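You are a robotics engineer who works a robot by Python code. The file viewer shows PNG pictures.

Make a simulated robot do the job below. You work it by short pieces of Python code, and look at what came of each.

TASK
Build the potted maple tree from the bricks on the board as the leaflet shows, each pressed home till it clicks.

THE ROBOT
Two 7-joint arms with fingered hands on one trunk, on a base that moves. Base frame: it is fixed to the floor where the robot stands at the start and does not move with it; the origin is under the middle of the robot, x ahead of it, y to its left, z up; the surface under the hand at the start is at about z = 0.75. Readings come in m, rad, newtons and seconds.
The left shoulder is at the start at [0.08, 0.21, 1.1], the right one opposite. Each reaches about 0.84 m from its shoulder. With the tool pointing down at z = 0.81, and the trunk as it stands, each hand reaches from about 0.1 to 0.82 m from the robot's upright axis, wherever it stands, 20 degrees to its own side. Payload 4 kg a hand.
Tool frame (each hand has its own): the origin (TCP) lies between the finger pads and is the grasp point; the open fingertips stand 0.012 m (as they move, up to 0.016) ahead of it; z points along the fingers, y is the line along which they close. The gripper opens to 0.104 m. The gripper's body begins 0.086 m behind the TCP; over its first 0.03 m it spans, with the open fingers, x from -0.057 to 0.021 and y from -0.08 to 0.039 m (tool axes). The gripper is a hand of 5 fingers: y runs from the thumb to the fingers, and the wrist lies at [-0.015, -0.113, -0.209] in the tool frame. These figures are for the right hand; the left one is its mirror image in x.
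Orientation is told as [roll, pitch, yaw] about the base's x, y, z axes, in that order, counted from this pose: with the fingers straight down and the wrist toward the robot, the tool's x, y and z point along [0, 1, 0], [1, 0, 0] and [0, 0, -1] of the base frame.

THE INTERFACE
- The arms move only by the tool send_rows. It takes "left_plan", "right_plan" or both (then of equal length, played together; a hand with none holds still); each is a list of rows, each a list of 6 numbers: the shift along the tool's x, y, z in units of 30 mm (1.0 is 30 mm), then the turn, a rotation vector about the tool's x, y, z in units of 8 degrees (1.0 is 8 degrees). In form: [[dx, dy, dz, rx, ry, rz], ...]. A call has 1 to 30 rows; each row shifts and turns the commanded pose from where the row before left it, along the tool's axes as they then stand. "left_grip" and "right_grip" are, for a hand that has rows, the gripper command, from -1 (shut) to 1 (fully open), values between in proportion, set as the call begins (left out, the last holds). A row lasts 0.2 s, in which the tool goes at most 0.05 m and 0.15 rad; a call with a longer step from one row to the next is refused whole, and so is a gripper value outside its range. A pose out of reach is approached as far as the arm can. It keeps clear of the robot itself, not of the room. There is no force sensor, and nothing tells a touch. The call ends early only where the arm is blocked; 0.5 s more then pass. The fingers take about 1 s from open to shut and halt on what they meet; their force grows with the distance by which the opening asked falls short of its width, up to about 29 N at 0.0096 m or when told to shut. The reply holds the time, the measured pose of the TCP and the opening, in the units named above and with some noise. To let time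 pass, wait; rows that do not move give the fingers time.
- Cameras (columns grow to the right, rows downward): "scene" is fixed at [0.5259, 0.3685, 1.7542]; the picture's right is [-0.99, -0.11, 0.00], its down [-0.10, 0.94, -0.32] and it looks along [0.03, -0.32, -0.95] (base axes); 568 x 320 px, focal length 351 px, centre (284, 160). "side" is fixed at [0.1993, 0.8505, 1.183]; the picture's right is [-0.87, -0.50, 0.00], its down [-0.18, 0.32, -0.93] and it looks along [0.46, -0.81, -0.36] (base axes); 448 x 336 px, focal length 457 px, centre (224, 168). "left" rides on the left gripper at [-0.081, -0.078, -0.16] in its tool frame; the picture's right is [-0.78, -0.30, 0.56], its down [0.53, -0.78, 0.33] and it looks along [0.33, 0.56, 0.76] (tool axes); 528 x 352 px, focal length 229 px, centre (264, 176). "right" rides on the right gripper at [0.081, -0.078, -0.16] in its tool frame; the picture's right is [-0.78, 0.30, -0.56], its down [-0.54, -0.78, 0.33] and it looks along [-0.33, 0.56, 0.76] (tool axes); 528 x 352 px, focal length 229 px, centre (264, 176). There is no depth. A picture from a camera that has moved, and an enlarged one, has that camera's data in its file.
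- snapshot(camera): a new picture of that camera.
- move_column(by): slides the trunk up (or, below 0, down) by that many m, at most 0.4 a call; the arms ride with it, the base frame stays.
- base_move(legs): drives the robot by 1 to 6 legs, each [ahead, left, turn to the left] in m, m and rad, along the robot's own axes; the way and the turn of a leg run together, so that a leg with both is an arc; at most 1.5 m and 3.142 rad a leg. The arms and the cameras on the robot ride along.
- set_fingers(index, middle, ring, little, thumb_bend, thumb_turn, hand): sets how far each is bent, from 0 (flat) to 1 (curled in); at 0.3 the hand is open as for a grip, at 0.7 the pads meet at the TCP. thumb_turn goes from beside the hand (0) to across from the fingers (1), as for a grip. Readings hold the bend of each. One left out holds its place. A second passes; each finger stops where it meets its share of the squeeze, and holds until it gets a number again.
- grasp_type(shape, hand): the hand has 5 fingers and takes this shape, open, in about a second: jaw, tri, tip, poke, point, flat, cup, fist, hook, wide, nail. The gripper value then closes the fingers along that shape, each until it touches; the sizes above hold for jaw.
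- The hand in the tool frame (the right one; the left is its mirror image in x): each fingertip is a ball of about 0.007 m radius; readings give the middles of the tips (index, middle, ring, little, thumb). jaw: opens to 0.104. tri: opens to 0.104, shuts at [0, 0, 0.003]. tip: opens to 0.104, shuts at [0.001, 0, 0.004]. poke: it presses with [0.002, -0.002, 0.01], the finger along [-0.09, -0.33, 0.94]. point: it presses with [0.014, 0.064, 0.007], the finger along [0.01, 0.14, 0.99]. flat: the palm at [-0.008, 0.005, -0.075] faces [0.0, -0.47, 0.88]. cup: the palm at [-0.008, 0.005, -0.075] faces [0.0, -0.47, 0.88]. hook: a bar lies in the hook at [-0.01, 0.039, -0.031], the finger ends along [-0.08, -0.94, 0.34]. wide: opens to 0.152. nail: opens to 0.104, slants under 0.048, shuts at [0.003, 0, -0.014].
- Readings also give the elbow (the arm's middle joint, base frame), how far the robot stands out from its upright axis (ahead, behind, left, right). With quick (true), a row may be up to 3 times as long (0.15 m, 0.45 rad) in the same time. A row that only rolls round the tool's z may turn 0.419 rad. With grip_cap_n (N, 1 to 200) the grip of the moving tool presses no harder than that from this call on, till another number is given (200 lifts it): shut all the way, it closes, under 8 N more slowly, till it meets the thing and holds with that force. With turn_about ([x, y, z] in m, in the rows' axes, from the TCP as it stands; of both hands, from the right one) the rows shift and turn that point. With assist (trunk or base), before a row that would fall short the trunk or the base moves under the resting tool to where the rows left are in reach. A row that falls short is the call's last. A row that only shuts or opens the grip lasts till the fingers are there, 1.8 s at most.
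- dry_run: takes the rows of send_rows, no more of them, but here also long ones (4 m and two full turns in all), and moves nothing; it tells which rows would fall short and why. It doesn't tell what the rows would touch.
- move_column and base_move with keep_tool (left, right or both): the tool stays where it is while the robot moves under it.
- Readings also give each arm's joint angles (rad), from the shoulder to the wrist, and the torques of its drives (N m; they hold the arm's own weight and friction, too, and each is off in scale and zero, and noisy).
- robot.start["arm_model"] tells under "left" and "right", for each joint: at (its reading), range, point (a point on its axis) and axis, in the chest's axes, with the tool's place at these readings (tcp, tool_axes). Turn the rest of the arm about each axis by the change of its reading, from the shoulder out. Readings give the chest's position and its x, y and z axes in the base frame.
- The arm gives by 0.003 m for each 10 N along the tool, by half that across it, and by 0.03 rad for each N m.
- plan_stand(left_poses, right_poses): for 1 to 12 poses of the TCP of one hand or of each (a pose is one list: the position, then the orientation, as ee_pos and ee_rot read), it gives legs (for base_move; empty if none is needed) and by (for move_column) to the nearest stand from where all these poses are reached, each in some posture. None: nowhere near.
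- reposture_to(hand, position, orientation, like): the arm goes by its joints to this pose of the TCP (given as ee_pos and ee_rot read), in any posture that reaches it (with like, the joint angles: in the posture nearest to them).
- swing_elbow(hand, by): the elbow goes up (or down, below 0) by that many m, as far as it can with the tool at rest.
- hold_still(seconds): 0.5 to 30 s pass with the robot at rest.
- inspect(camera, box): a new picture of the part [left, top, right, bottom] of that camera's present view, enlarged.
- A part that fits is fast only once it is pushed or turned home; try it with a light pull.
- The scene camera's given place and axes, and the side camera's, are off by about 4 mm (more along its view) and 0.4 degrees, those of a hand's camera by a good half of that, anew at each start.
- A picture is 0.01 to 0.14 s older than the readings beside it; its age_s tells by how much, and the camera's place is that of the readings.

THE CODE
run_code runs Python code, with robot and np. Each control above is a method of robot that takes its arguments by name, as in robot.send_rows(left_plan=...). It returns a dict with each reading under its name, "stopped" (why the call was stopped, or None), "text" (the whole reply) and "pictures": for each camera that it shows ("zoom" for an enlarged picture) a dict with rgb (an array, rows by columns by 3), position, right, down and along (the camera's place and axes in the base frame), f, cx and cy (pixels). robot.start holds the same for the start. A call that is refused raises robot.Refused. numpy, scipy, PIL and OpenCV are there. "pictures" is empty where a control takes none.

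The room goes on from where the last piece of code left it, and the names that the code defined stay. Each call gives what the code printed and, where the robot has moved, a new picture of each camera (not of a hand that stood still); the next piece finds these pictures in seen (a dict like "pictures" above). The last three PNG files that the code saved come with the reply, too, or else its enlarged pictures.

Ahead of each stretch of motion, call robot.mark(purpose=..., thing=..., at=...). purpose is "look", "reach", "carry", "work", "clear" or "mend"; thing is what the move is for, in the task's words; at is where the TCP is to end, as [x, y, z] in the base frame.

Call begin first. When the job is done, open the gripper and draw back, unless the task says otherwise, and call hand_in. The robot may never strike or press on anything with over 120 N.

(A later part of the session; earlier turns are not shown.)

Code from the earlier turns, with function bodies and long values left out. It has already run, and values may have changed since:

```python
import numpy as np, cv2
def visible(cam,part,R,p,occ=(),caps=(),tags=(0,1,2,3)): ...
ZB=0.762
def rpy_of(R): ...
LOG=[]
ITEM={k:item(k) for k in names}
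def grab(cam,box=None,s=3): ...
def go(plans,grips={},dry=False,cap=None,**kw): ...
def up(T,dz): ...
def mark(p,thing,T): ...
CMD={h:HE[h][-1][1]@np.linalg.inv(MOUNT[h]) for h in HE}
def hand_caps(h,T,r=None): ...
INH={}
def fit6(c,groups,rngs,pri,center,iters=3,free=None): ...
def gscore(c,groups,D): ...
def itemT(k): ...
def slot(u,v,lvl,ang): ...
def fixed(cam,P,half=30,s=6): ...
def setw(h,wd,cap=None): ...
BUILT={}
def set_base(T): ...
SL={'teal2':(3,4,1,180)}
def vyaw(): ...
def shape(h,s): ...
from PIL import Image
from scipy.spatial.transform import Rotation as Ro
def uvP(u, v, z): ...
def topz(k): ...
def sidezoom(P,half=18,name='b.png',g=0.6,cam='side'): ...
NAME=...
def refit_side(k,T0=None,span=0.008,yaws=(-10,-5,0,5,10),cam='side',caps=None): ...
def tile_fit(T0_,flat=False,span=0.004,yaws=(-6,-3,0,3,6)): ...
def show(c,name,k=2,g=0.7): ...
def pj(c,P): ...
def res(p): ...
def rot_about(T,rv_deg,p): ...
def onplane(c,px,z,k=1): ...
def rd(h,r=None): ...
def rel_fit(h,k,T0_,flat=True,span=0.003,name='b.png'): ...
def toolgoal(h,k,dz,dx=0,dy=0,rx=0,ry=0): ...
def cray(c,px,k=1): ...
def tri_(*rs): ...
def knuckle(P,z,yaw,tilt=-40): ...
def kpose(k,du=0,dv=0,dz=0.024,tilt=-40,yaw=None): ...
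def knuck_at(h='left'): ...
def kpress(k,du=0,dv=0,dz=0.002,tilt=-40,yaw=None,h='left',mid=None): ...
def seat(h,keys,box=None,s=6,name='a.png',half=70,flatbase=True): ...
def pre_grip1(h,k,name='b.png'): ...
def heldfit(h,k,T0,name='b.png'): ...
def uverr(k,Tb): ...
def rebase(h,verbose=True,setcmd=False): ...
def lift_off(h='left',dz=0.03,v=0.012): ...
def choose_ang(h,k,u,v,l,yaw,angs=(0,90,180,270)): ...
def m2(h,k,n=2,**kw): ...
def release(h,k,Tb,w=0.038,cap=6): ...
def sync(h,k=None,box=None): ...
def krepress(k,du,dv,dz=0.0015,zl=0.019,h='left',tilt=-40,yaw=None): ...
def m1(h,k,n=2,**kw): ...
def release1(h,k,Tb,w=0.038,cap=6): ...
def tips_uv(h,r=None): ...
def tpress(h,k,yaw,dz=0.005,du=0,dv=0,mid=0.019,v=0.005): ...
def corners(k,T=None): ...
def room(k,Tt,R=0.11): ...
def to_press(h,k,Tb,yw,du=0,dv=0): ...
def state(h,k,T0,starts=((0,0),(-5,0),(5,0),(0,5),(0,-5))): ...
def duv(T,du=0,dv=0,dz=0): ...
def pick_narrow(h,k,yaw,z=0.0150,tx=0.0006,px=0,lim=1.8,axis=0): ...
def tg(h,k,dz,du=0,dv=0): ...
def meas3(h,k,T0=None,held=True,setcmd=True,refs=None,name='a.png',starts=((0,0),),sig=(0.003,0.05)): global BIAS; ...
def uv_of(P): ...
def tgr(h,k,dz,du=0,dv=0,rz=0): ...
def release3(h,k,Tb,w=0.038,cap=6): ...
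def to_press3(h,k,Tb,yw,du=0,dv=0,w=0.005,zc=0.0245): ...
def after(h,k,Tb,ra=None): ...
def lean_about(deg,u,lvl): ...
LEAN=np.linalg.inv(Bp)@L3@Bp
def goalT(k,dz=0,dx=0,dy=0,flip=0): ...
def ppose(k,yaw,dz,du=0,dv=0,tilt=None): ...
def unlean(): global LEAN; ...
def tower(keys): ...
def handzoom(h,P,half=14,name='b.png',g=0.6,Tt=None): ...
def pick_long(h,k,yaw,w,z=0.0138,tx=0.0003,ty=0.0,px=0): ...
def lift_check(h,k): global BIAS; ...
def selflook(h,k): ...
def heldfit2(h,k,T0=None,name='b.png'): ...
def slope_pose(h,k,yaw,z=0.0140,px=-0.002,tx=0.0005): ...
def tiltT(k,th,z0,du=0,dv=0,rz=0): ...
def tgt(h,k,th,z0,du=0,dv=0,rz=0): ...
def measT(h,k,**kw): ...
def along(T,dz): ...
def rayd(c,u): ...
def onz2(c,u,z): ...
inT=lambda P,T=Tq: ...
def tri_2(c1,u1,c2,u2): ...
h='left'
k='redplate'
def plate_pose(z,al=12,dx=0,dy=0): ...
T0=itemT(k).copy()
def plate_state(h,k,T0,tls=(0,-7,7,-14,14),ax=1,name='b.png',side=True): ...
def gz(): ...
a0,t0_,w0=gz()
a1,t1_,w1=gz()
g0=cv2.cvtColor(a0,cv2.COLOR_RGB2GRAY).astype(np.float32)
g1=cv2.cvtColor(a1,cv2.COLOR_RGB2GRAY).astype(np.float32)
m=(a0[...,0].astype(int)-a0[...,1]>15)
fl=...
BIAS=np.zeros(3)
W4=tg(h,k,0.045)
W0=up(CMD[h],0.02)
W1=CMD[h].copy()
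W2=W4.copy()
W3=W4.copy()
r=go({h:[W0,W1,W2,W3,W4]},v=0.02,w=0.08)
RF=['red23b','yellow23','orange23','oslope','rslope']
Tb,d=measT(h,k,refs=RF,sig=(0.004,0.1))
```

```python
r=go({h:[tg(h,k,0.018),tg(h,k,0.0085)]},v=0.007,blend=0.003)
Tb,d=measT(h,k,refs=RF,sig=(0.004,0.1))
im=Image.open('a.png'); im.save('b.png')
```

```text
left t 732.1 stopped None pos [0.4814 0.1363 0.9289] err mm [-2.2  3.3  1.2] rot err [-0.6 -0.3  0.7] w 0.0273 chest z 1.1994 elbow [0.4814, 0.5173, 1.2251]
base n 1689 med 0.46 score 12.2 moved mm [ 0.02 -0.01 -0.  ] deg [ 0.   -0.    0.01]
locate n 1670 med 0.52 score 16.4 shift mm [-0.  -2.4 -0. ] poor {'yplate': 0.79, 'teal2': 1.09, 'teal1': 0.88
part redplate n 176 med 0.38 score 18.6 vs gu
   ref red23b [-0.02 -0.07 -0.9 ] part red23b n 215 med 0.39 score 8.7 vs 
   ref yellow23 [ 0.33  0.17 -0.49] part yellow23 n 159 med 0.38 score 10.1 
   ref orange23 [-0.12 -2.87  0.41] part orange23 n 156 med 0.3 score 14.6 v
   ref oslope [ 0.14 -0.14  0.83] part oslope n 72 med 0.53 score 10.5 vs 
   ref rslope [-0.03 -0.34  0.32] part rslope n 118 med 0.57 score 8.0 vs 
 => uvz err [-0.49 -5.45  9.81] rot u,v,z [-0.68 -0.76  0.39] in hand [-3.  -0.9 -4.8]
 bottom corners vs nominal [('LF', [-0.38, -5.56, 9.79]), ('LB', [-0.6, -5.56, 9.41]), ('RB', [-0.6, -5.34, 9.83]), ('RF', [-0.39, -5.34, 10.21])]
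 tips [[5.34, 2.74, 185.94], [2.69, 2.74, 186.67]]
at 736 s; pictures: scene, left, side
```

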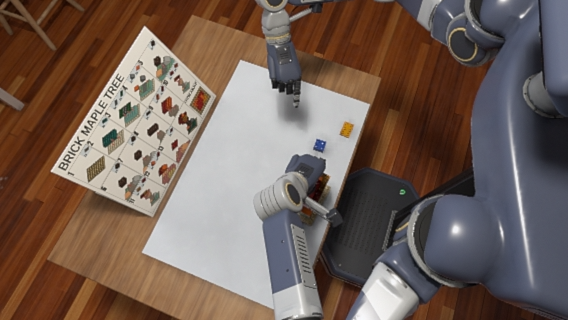

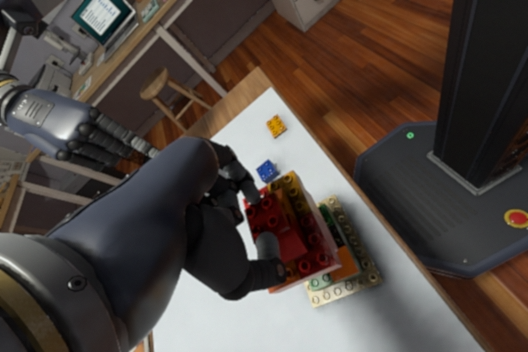

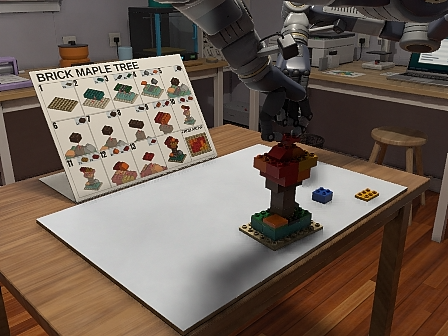

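```python
sidezoom(uvP(4,3,0.165),half=26,name='c.png',g=0.4)
handzoom(h,uvP(4,3,0.172),half=34,name='b.png',g=0.45,Tt=CMD[h])
import os; print(os.getcwd(), os.path.getsize('a.png'), Image.open('a.png').size)
```

```text
b.png (408, 534, 3) 1
/workdir/runs/start0 1764559 (2032, 982)
at 740 s; pictures: c.png, b.png
```

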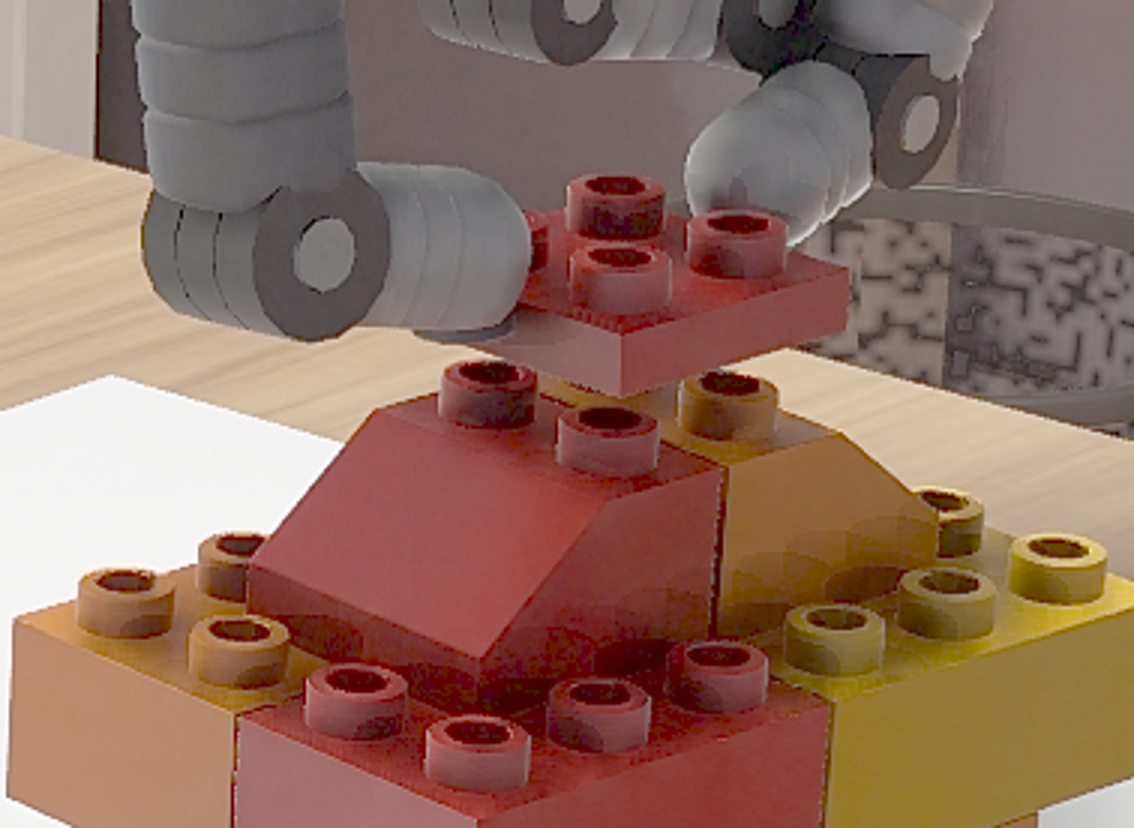

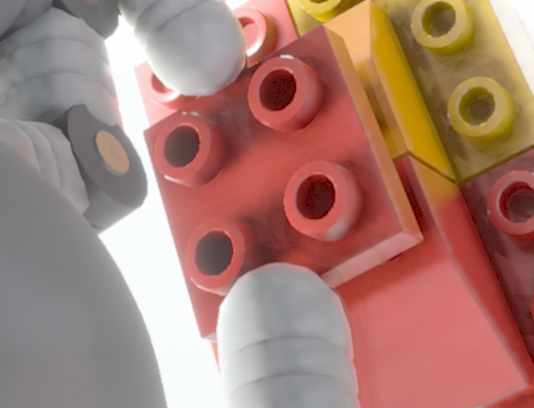

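View /workdir/runs/start0/a.png

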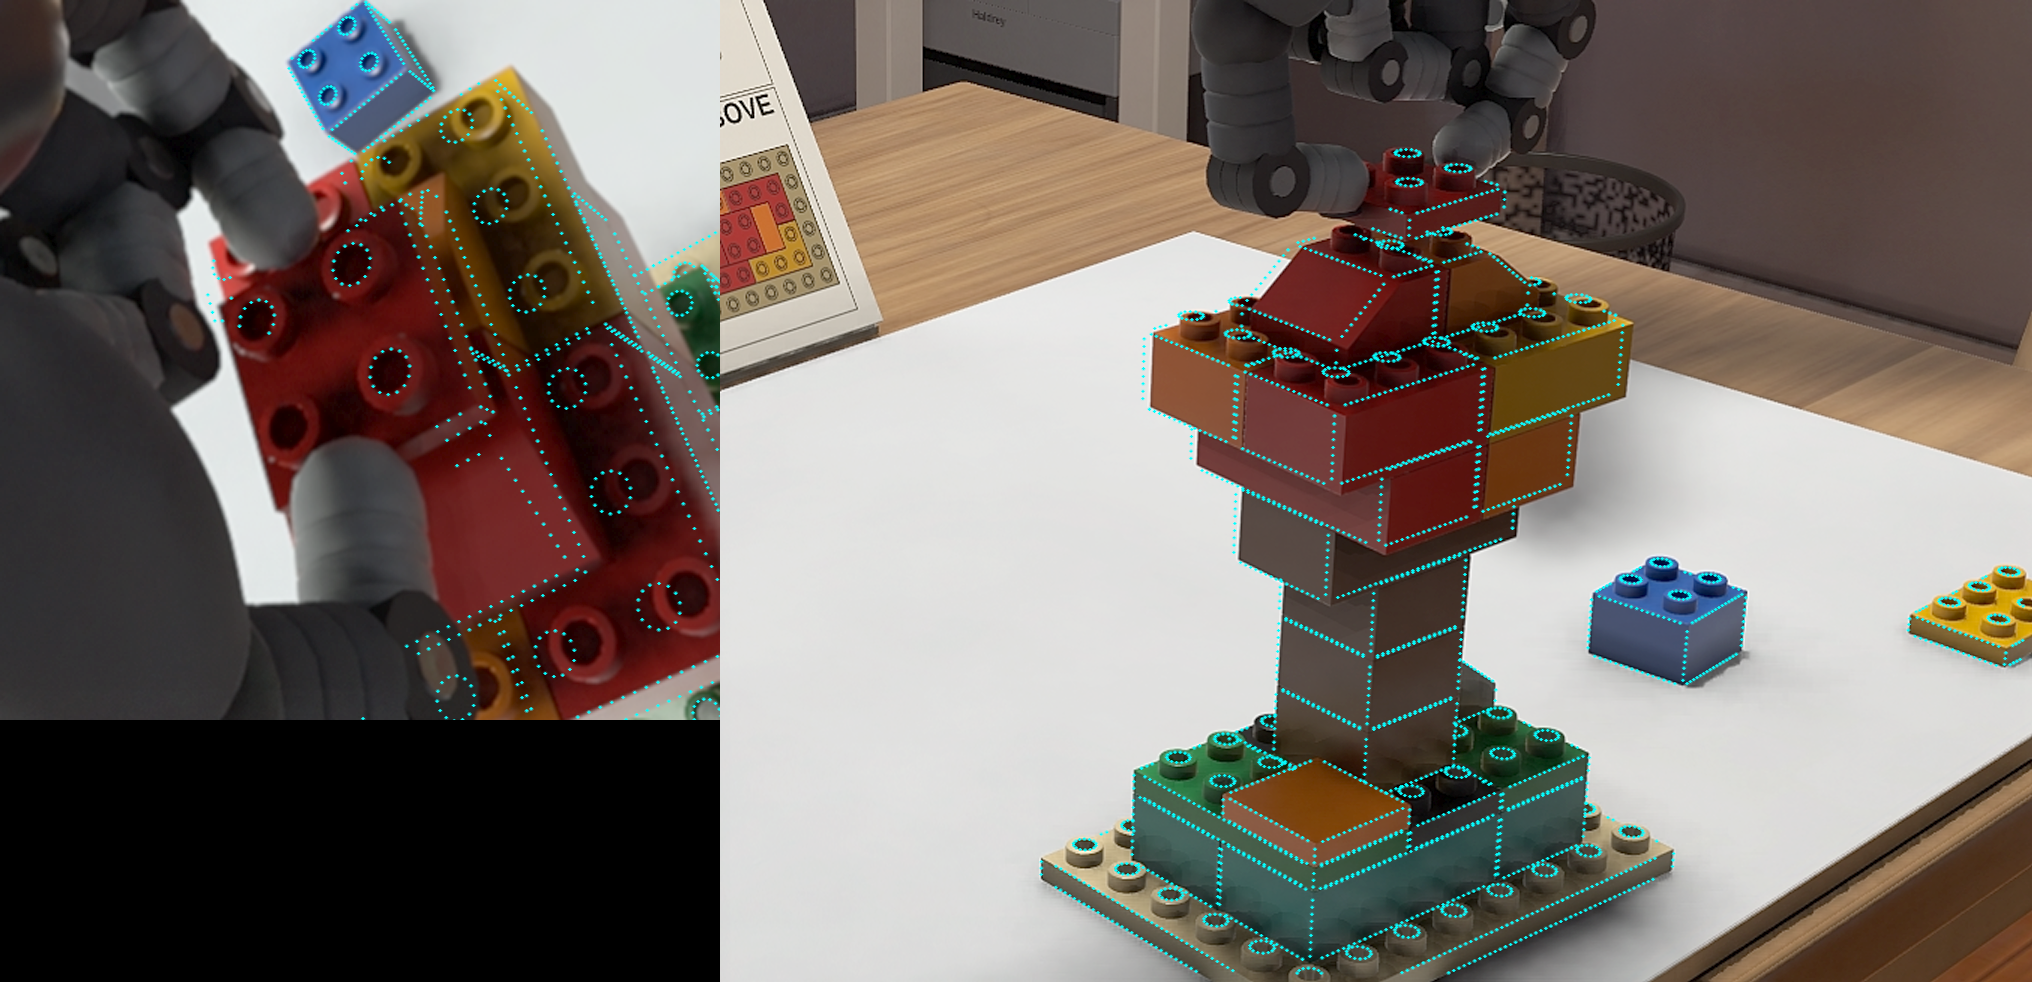

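```python
tower(['brownA','brownB','brownC','brown24','red24','orange24'])
sidezoom(uvP(4,3,0.065),half=34,name='c.png',g=0.45)
cr=grab('right',[225,50,345,160],6)
Image.fromarray((255*(cr['rgb']/255.)**0.5).astype(np.uint8)).resize((cr['rgb'].shape[1]*2,cr['rgb'].shape[0]*2),Image.LANCZOS).save('b.png')
```

```text
brownA [-0.12 -0.07  0.48] [ 1.18  0.74 -0.12] part brownA n 74 med 0.25 score 12.3 vs gues
brownB [ 0.19 -0.2   0.09] [1.02 0.37 0.16] part brownB n 91 med 0.2 score 10.3 vs guess
brownC [ 0.76 -0.17 -0.19] [ 2.33 -0.16  0.07] part brownC n 70 med 0.13 score 11.1 vs gues
brown24 [ 0.48 -1.03 -0.14] [1.42 0.05 0.34] part brown24 n 86 med 0.26 score 15.6 vs gue
red24 [ 0.96 -1.07 -0.65] [ 2.02 -0.23  0.49] part red24 n 82 med 0.15 score 17.1 vs guess
orange24 [ 0.6  -1.79 -1.04] [-0.36 -0.    0.49] part orange24 n 50 med 0.15 score 20.6 vs gu
at 744 s; pictures: c.png, b.png
```

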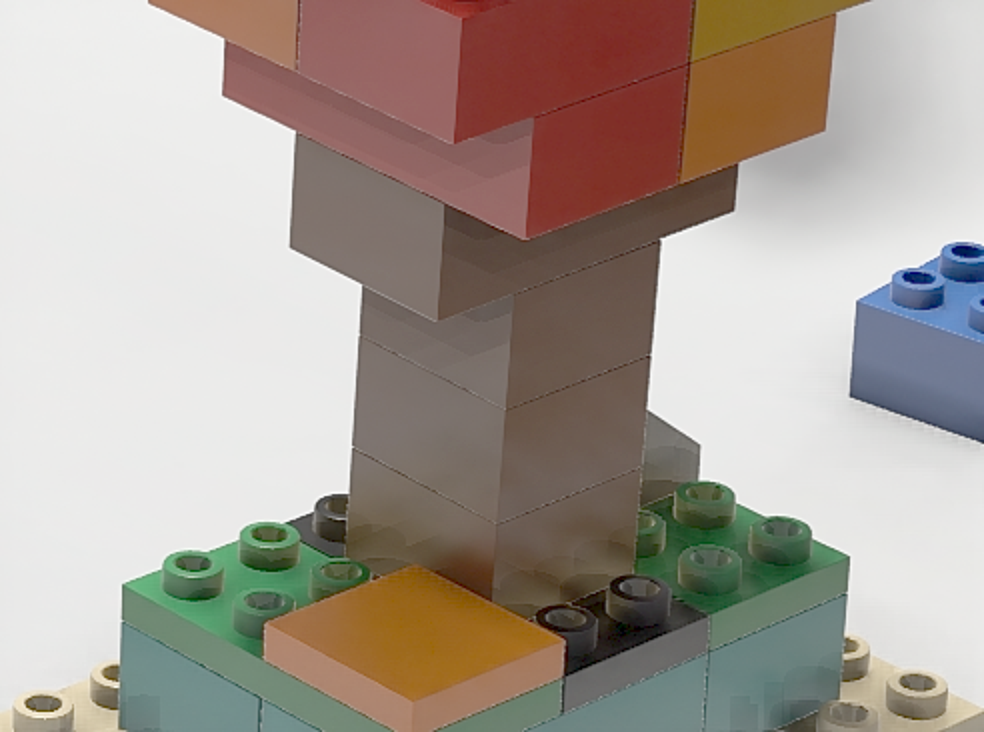

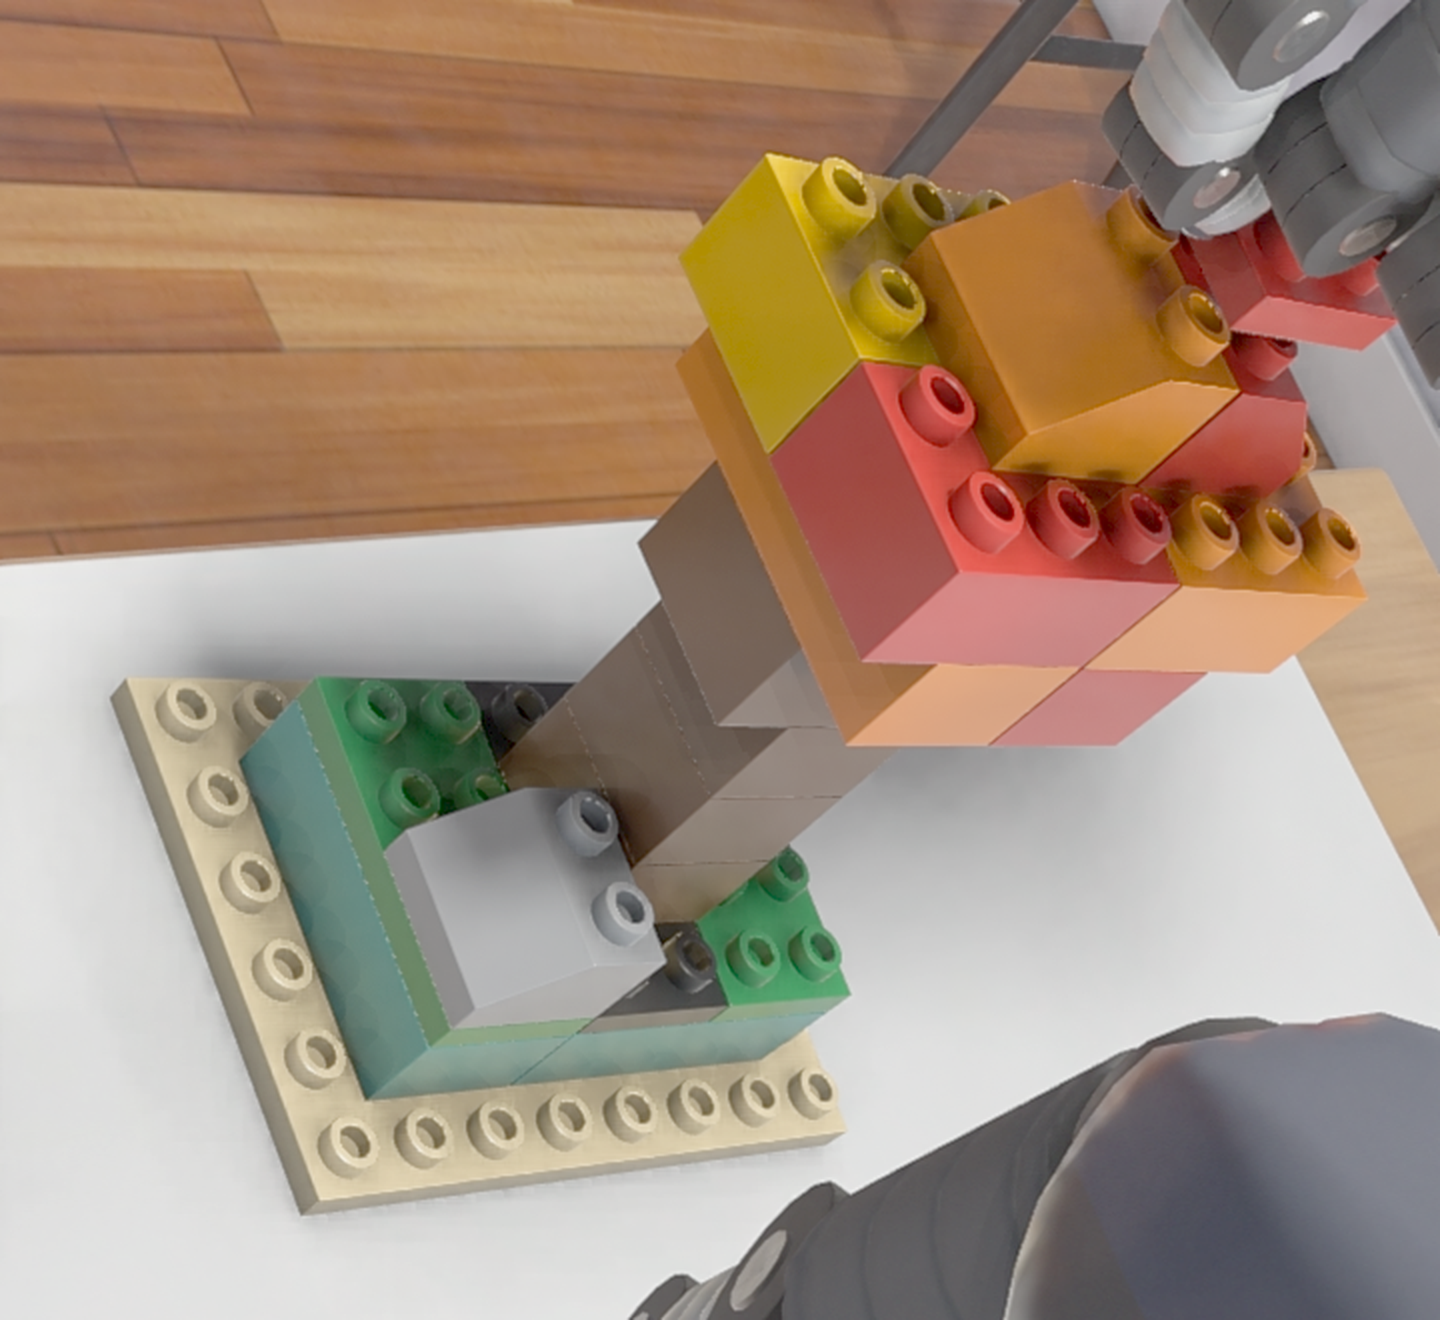

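```python
cs=fixed('side',uvP(4,3,0.125),48,6); capsL=hand_caps(h,CMD[h])
crown=[j for j in BUILT if SL[j][2]>=14]
Bp=itemT('base'); B=slot(0,0,0,0); piv=slot(4,3,10,0)[:3,3]
def leanQ(a,b,c=0):
    R_=Ro.from_rotvec(np.radians(a)*B[:3,0]+np.radians(b)*B[:3,1]+np.radians(c)*B[:3,2]).as_matrix()
    Q=np.eye(4);Q[:3,:3]=R_;Q[:3,3]=piv-R_@piv;return Q
def set_lean(Q):
    global LEAN
    Bp=itemT('base'); LEAN=np.linalg.inv(Bp)@Q@Bp
    for j in BUILT:
        if SL[j][2]>=14: BUILT[j]=np.linalg.inv(Bp)@Q@slot(*SL[j])
    set_base(Bp)
def crown_groups(c,cp):
    g=[]
    for j in crown:
        pt,R_,p=ITEM[j]; i=visible(c,pt,R_,p,[ITEM[m] for m in ITEM if m!=j],cp)
        if len(i)>3:g.append((pt,R_,p,i))
    return g
set_lean(np.eye(4)); G0c=crown_groups(cs,capsL)
sc=[(gscore(cs,G0c,leanQ(a,b)),a,b) for a in np.arange(-0.5,3.01,0.25) for b in np.arange(-1.5,1.51,0.25)]
sc.sort(reverse=True); print(sc[:4])
Q=leanQ(sc[0][1],sc[0][2]); set_lean(Q)
D,r_,sd=fit6([cs],[crown_groups(cs,capsL)],(3,2,2),1/np.array([0.0003,0.0003,0.0003,0.02,0.02,0.02]),piv)
Q=D@Q; set_lean(Q)
print('med',np.median(np.abs(r_)),'rot',np.degrees(Ro.from_matrix(Q[:3,:3]).as_rotvec())@B[:3,:3],'top shift',((Q@slot(4,3,26,0))[:3,3]-slot(4,3,26,0)[:3,3])@B[:3,:3]*1e3)
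Tb,d=measT(h,k,refs=RF,sig=(0.004,0.1),name='m.png')
im=Image.open('m.png'); im.resize((im.size[0]*3//4,im.size[1]*3//4),Image.LANCZOS).save('b.png')
```

```text
[(np.float32(15.588862), np.float64(2.0), np.float64(0.0)), (np.float32(15.494284), np.float64(2.25), np.float64(0.0)), (np.float32(14.920637), np.float64(2.0), np.float64(0.25)), (np.float32(14.851248), np.float64(1.75), np.float64(0.0))]
med 0.3313694712707524 rot [ 1.821  -0.369   0.2533] top shift [-0.7227 -4.2897  0.3967]
base n 2087 med 0.34 score 16.0 moved mm [0.02 0.   0.  ] deg [ 0.   -0.    0.03]
locate n 1900 med 0.46 score 18.4 shift mm [ 1.2 -1.7 -0.4] poor {'yplate': 0.7, 'teal2': 1.07, 'green1': 0.9,
part redplate n 179 med 0.24 score 20.6 vs gu
   ref red23b [-0.04 -0.24 -0.08] part red23b n 332 med 0.31 score 16.3 vs
   ref yellow23 [-0.1  -0.08 -0.02] part yellow23 n 251 med 0.18 score 20.3 
   ref orange23 [-0.07  0.09 -0.09] part orange23 n 169 med 0.22 score 20.2 
   ref oslope [ 0.31 -0.11  0.12] part oslope n 128 med 0.14 score 18.2 vs
   ref rslope [-0.11  0.    0.08] part rslope n 195 med 0.14 score 14.0 vs
 => uvz err [-0.4  -0.87  9.9 ] rot u,v,z [-2.04 -0.12  0.24] in hand [-3.1 -1.  -5.3]
 bottom corners vs nominal [('LF', [-0.33, -0.95, 10.44]), ('LB', [-0.47, -0.93, 9.3]), ('RB', [-0.47, -0.79, 9.36]), ('RF', [-0.34, -0.81, 10.5])]
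 tips [[5.31, 2.77, 185.67], [2.66, 2.77, 186.26]]
at 752 s; pictures: b.png
```

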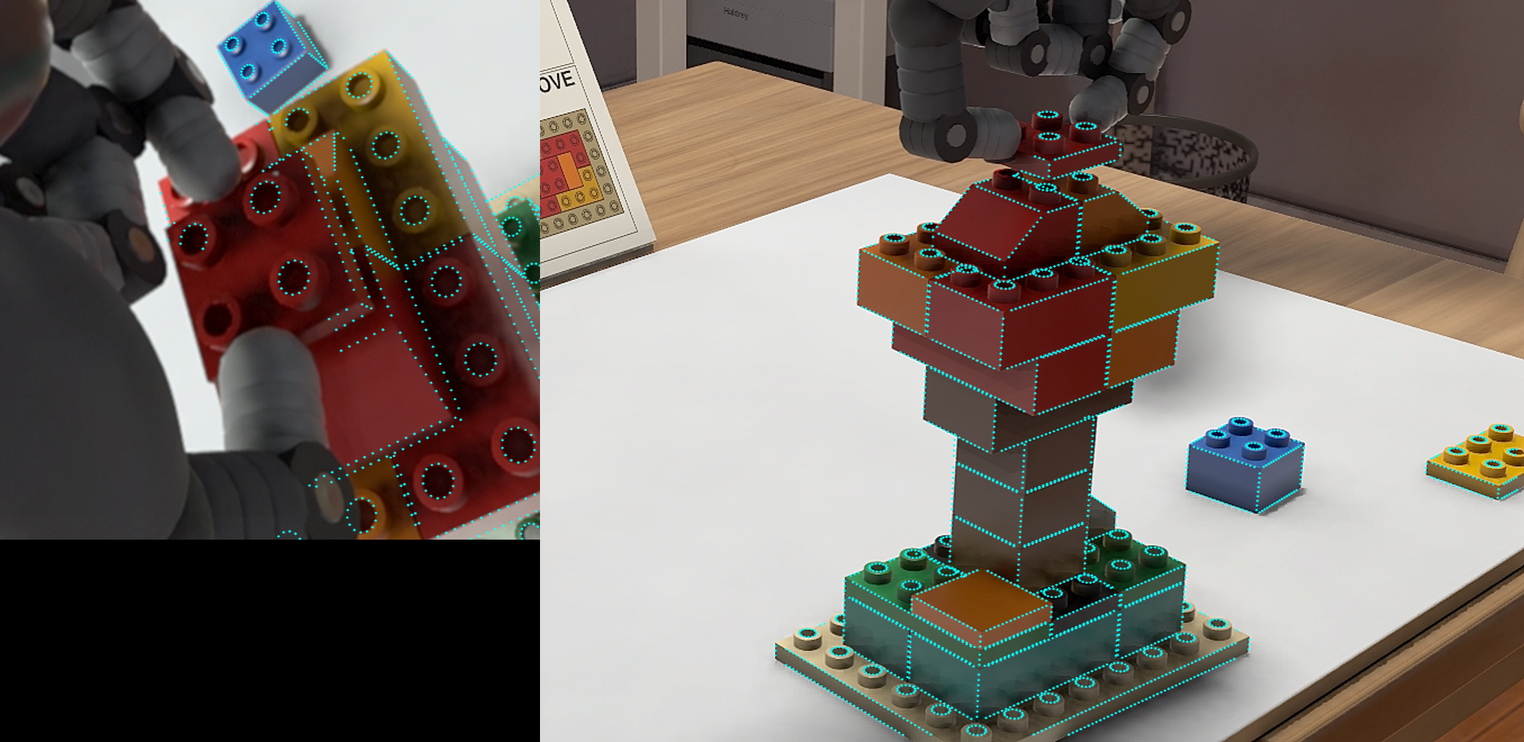

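```python
def measS(h,k,**kw):
    Tb,d=measT(h,k,name='m.png',**kw)
    im=Image.open('m.png'); im.resize((im.size[0]*3//4,im.size[1]*3//4),Image.LANCZOS).save('b.png')
    return Tb,d
r=go({h:[tg(h,k,0.0063)]},v=0.0015,n=4)
Tb,d=measS(h,k,refs=RF,sig=(0.004,0.1))
```

```text
left t 754.8 stopped None pos [0.4821 0.1353 0.9244] err mm [1.5 1.1 0.4] rot err [-0.  -0.1 -0. ] w 0.0273 chest z 1.1994 elbow [0.4784, 0.5167, 1.2245]
base n 2059 med 0.34 score 16.0 moved mm [0. 0. 0.] deg [ 0. -0. -0.]
locate n 1907 med 0.43 score 18.3 shift mm [ 0.8 -0.2  0.3] poor {'yplate': 0.74, 'teal2': 1.24, 'red24': 1.05
part redplate n 177 med 0.27 score 20.6 vs gu
   ref red23b [-0.07 -0.03 -0.06] part red23b n 333 med 0.32 score 17.0 vs
   ref yellow23 [-0.11 -0.11  0.  ] part yellow23 n 257 med 0.18 score 20.5 
   ref orange23 [-0.07  0.1  -0.09] part orange23 n 170 med 0.23 score 20.3 
   ref oslope [ 0.35 -0.13  0.1 ] part oslope n 109 med 0.21 score 17.8 vs
   ref rslope [-0.12 -0.01  0.08] part rslope n 185 med 0.16 score 13.5 vs
 => uvz err [0.22 0.53 5.64] rot u,v,z [0.55 1.37 0.22] in hand [-2.9 -0.8 -4.9]
 bottom corners vs nominal [('LF', [0.27, 0.48, 5.87]), ('LB', [0.17, 0.47, 6.18]), ('RB', [0.17, 0.59, 5.42]), ('RF', [0.26, 0.6, 5.1])]
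 tips [[5.33, 2.82, 181.75], [2.68, 2.84, 182.49]]
at 759 s; pictures: scene, left, side, b.png
```

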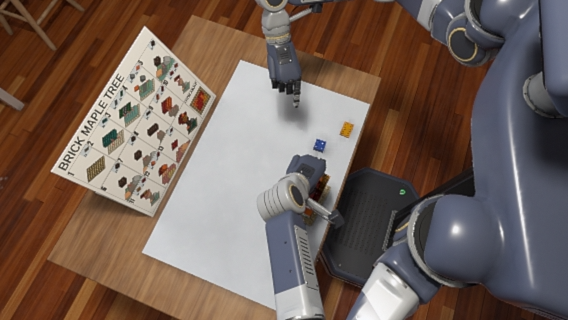

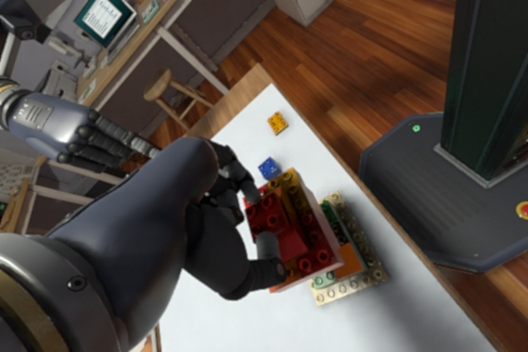

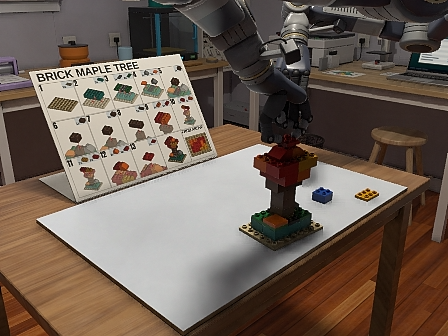

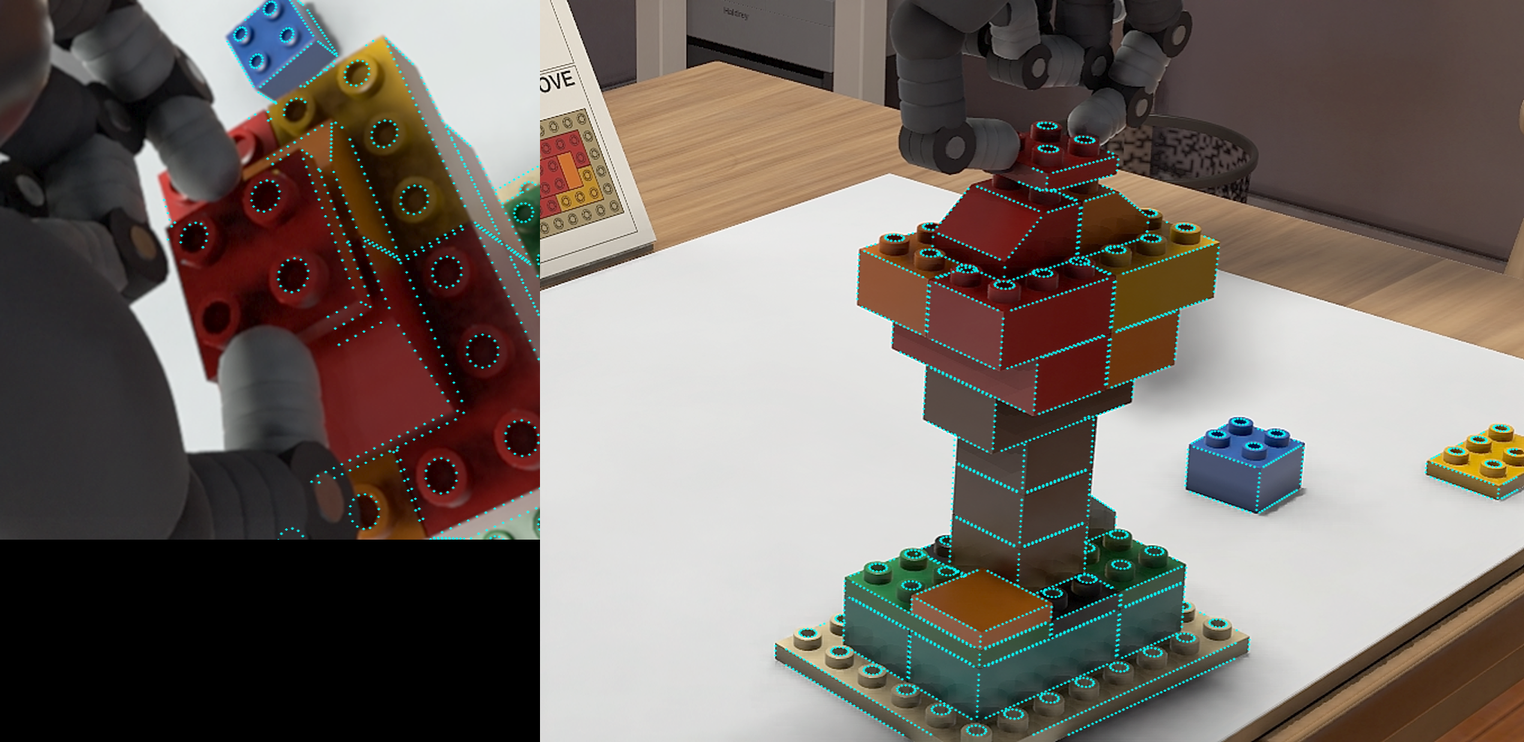

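```python
T_=goalT(k,0.0029+BIAS[2]*1e-3); B=slot(0,0,0,0)
P=tg(h,k,0.0029,0.00005,0.00015)
P=rot_about(P,np.degrees(Ro.from_matrix(P[:3,:3].T@CMD[h][:3,:3]).as_rotvec())*0.6,INH[h][:3,3])
r=go({h:[P]},v=0.0012,n=4)
Tb,d=measS(h,k,refs=RF,sig=(0.004,0.1))
```

```text
left t 762.2 stopped None pos [0.482  0.1356 0.9229] err mm [1.3 1.2 2. ] rot err [-0.4  0.1  0.1] w 0.0273 chest z 1.1994 elbow [0.4779, 0.5204, 1.2187]
base n 2047 med 0.38 score 15.9 moved mm [ 0.05 -0.16  0.  ] deg [ 0.   -0.    0.01]
locate n 1907 med 0.45 score 18.4 shift mm [ 0.8 -0.8 -0.9] poor {'yplate': 0.82, 'teal2': 1.27, 'teal3': 0.79
part redplate n 176 med 0.29 score 21.1 vs gu
   ref red23b [-0.07 -0.27  0.15] part red23b n 338 med 0.31 score 16.7 vs
   ref yellow23 [-0.34 -0.16  0.11] part yellow23 n 254 med 0.2 score 20.2 v
   ref orange23 [-0.04 -0.02  0.09] part orange23 n 169 med 0.22 score 20.4 
   ref oslope [ 0.22 -0.13  0.14] part oslope n 106 med 0.14 score 17.4 vs
   ref rslope [-0.21 -0.13  0.27] part rslope n 167 med 0.13 score 13.7 vs
 => uvz err [-0.26 -0.34  4.04] rot u,v,z [-2.37  0.94 -0.33] in hand [-3.7 -1.3 -5.8]
 bottom corners vs nominal [('LF', [-0.36, -0.26, 4.97]), ('LB', [-0.17, -0.24, 3.64]), ('RB', [-0.17, -0.43, 3.12]), ('RF', [-0.36, -0.45, 4.44])]
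 tips [[5.33, 2.81, 179.75], [2.67, 2.82, 179.89]]
at 767 s; pictures: scene, side, b.png
```

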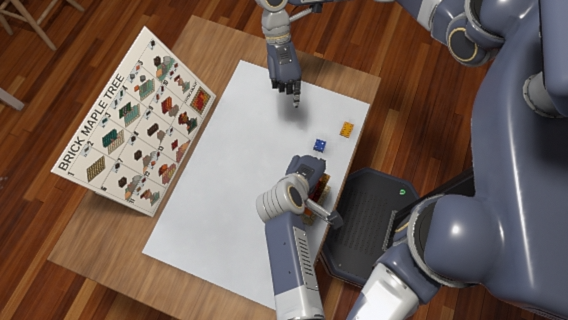

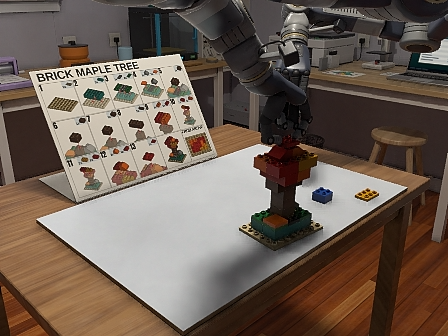

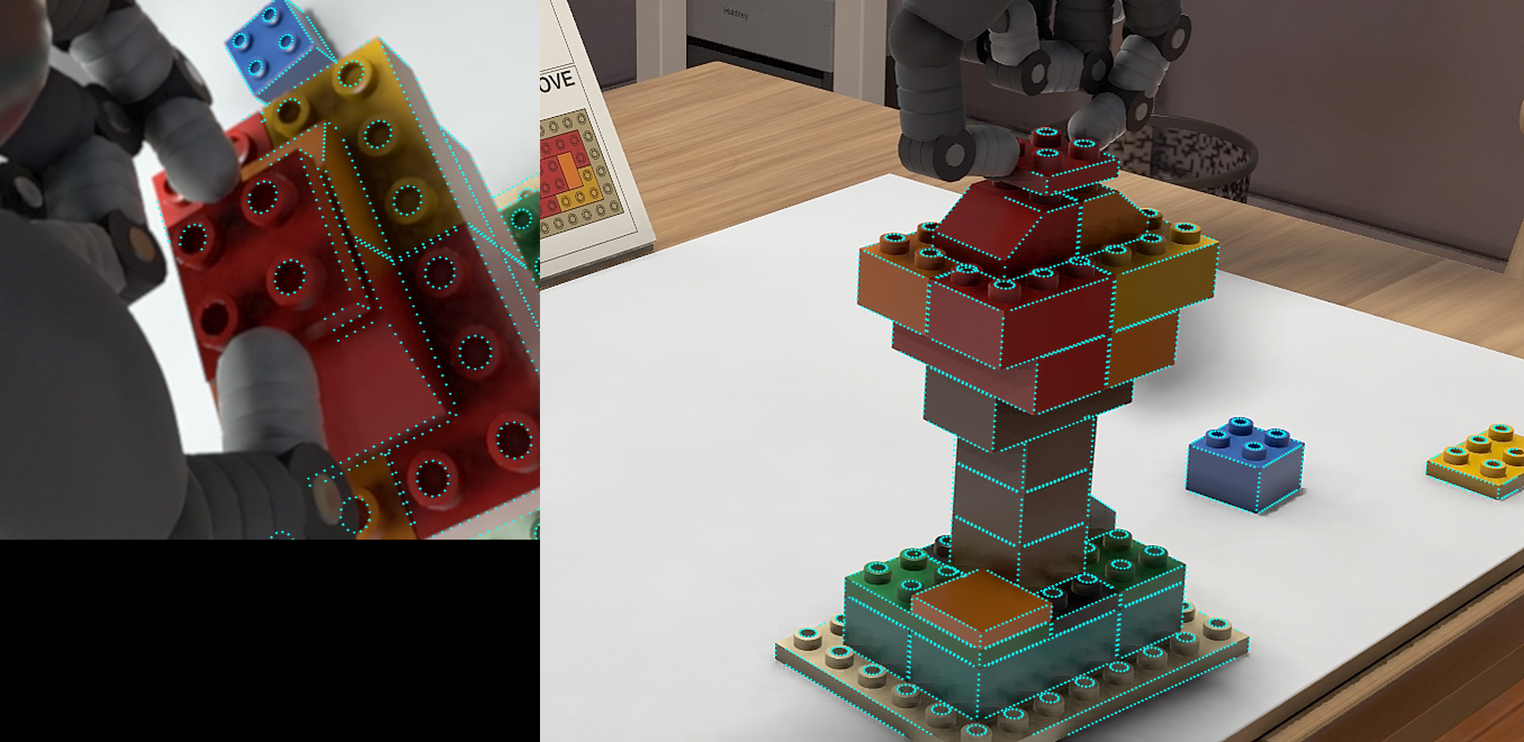

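```python
mark('clear',NAME[k],up(CMD[h],0.04))
r=setw(h,0.036,3)
Tb,d=measS(h,k,T0=Tb,held=False,refs=RF,sig=(0.004,0.1))
sidezoom(uvP(4,2.8,0.168),half=20,name='c.png',g=0.4)
```

```text
left t 767.9 stopped None pos [0.482  0.1355 0.9226] err mm [1.2 1.6 1.2] rot err [0.1 0.  0.1] w 0.0359 chest z 1.1994 elbow [0.4781, 0.5197, 1.2183]
[[-0.0023, 0.0252, -0.0132], [0.0092, -0.0044, -0.0475], [-0.0018, -0.0254, -0.0155]] [0.67, 0.93, 0.96, 0.97, 0.47, 1.0] [0.46, 8.25, 2.31, 1.43, 0.42, 0.5, 0.05]
base n 2040 med 0.4 score 15.8 moved mm [ 0.04 -0.05  0.  ] deg [0.   0.   0.03]
locate n 1876 med 0.46 score 18.1 shift mm [ 0.7 -1.  -1. ] poor {'yplate': 0.79, 'teal2': 1.12, 'green1': 0.7
part redplate n 193 med 0.24 score 21.1 vs gu
   ref red23b [-0.06 -0.3   0.21] part red23b n 336 med 0.31 score 16.5 vs
   ref yellow23 [-0.38 -0.17  0.18] part yellow23 n 252 med 0.22 score 20.1 
   ref orange23 [-0.06  0.02  0.12] part orange23 n 151 med 0.29 score 18.3 
   ref oslope [ 0.12 -0.16  0.19] part oslope n 108 med 0.16 score 17.4 vs
   ref rslope [-0.2  -0.13  0.3 ] part rslope n 162 med 0.12 score 13.3 vs
 => uvz err [-0.09 -0.18  3.76] rot u,v,z [-1.22  0.51 -0.28] in hand [-3.6 -1.2 -5.7]
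 bottom corners vs nominal [('LF', [-0.17, -0.11, 4.24]), ('LB', [-0.01, -0.1, 3.56]), ('RB', [-0.01, -0.25, 3.27]), ('RF', [-0.17, -0.27, 3.96])]
 tips [[5.59, 2.81, 178.5], [2.43, 2.83, 180.15]]
at 774 s; pictures: scene, left, side, b.png, c.png
```

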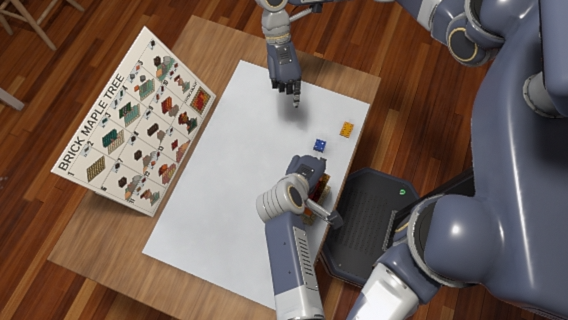

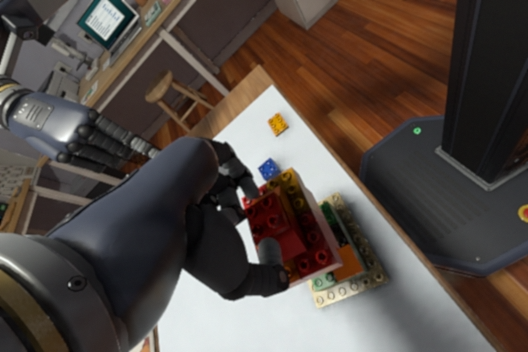

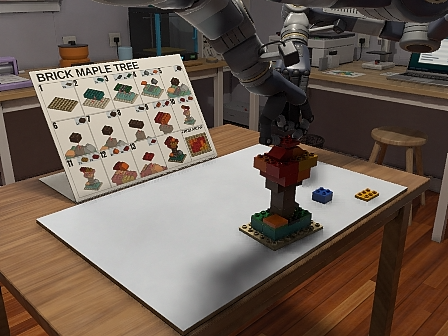

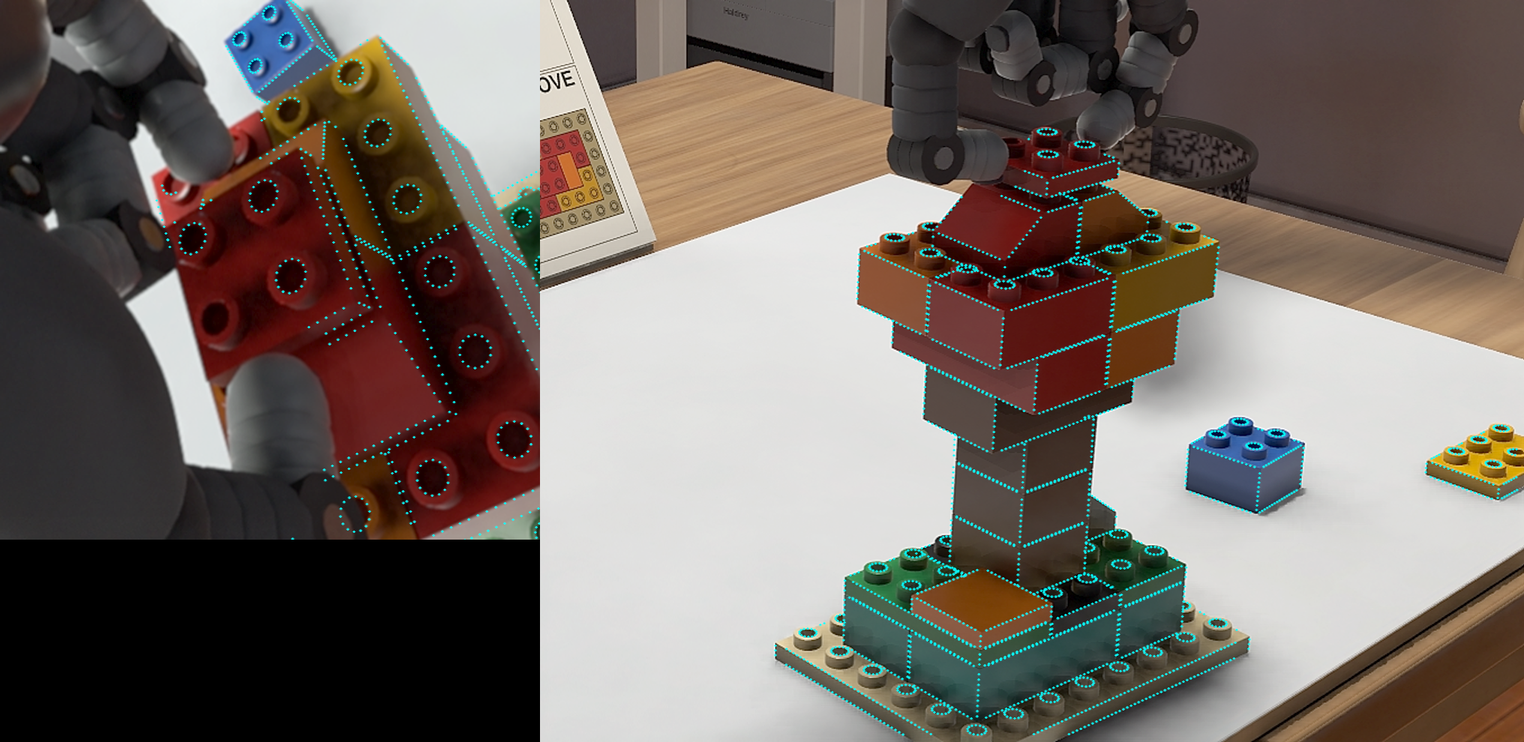

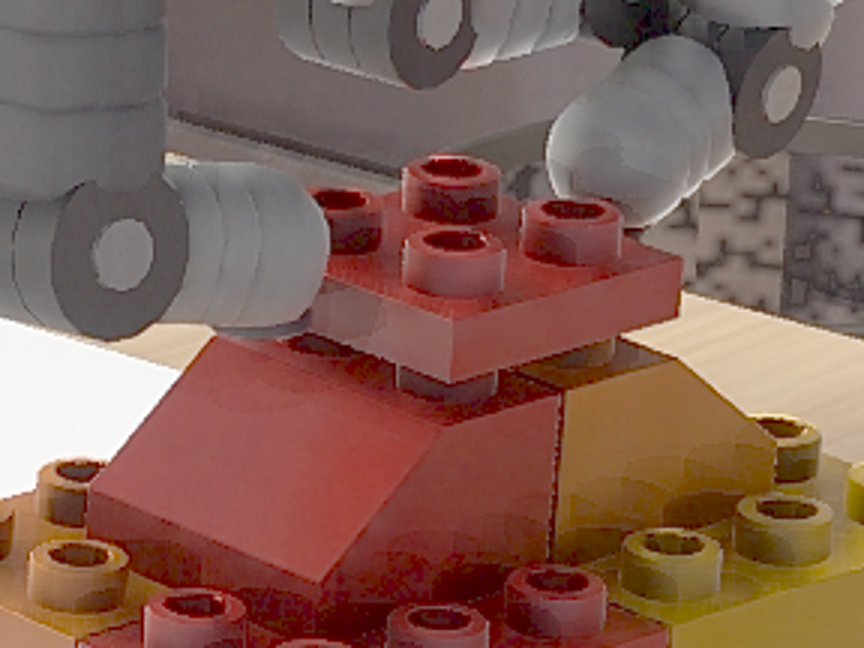

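```python
yw=vyaw()-90
gs=(goalT(k)[:3,3]-slot(*SL[k])[:3,3])@slot(0,0,0,0)[:3,:3]; print(gs*1e3,(topz(k)-ZB)*1e3)
du0,dv0=gs[0]/0.016,gs[1]/0.016
Pa=ppose(k,yw,0.029,du0,dv0)
mark('work',NAME[k],ppose(k,yw,0.006,du0,dv0))
r=go({h:[up(CMD[h],0.018),Pa]},v=0.010,blend=0.003)
r=shape(h,'tip')
r=setw(h,0.006,200)
Tb,d=measS(h,k,T0=Tb,held=False,refs=RF,sig=(0.004,0.1))
```

```text
[-0.7227 -4.2897  0.3967] 173.19686025843782
left t 776.0 stopped None pos [0.4791 0.1384 0.9604] err mm [0.7 2.3 1.9] rot err [ 0.5 -0.1  0.3] w 0.0359 chest z 1.2009 elbow [0.4584, 0.5333, 1.2311]
left t 776.9 stopped None pos [0.4793 0.1383 0.9602] err mm [0.9 2.2 1.7] rot err [ 0.5 -0.   0.3] w 0.0973 chest z 1.2009 elbow [0.4584, 0.5333, 1.2311]
left t 779.9 stopped None pos [0.4793 0.1383 0.9602] err mm [0.9 2.2 1.7] rot err [ 0.5 -0.   0.3] w 0.0061 chest z 1.2009 elbow [0.4584, 0.5333, 1.2311]
[[-0.0008, 0.0093, 0.0035], [0.009, -0.0043, -0.0482], [-0.0003, -0.0104, 0.0025]] [0.68, 0.94, 0.96, 0.97, 0.68, 1.0] [0.51, 7.9, 2.15, 0.56, 0.46, 0.53, 0.07]
base n 2049 med 0.39 score 16.1 moved mm [-0.01  0.02  0.  ] deg [ 0.  0. -0.]
locate n 1974 med 0.43 score 18.7 shift mm [ 0.1 -0.  -1.4] poor {'yplate': 0.79, 'teal2': 1.2, 'teal3': 0.8, 
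part redplate n 230 med 0.25 score 20.1 vs gu
   ref red23b [-0.05 -0.16  0.17] part red23b n 340 med 0.33 score 16.9 vs
   ref yellow23 [-0.37 -0.17  0.18] part yellow23 n 253 med 0.21 score 20.1 
   ref orange23 [-0.05 -0.17  0.16] part orange23 n 206 med 0.21 score 22.7 
   ref oslope [ 0.18 -0.09  0.17] part oslope n 107 med 0.18 score 17.0 vs
   ref rslope [-0.12 -0.13  0.31] part rslope n 211 med 0.14 score 15.0 vs
 => uvz err [-0.01 -0.1   3.79] rot u,v,z [-1.05  0.63 -0.2 ] in hand [ 0.1 -1.1 31.1]
 bottom corners vs nominal [('LF', [-0.07, -0.05, 4.26]), ('LB', [0.05, -0.04, 3.67]), ('RB', [0.05, -0.15, 3.32]), ('RF', [-0.07, -0.16, 3.91])]
 tips [[4.54, 2.66, 198.76], [3.3, 2.69, 199.03]]
at 784 s; pictures: scene, left, side, b.png
```

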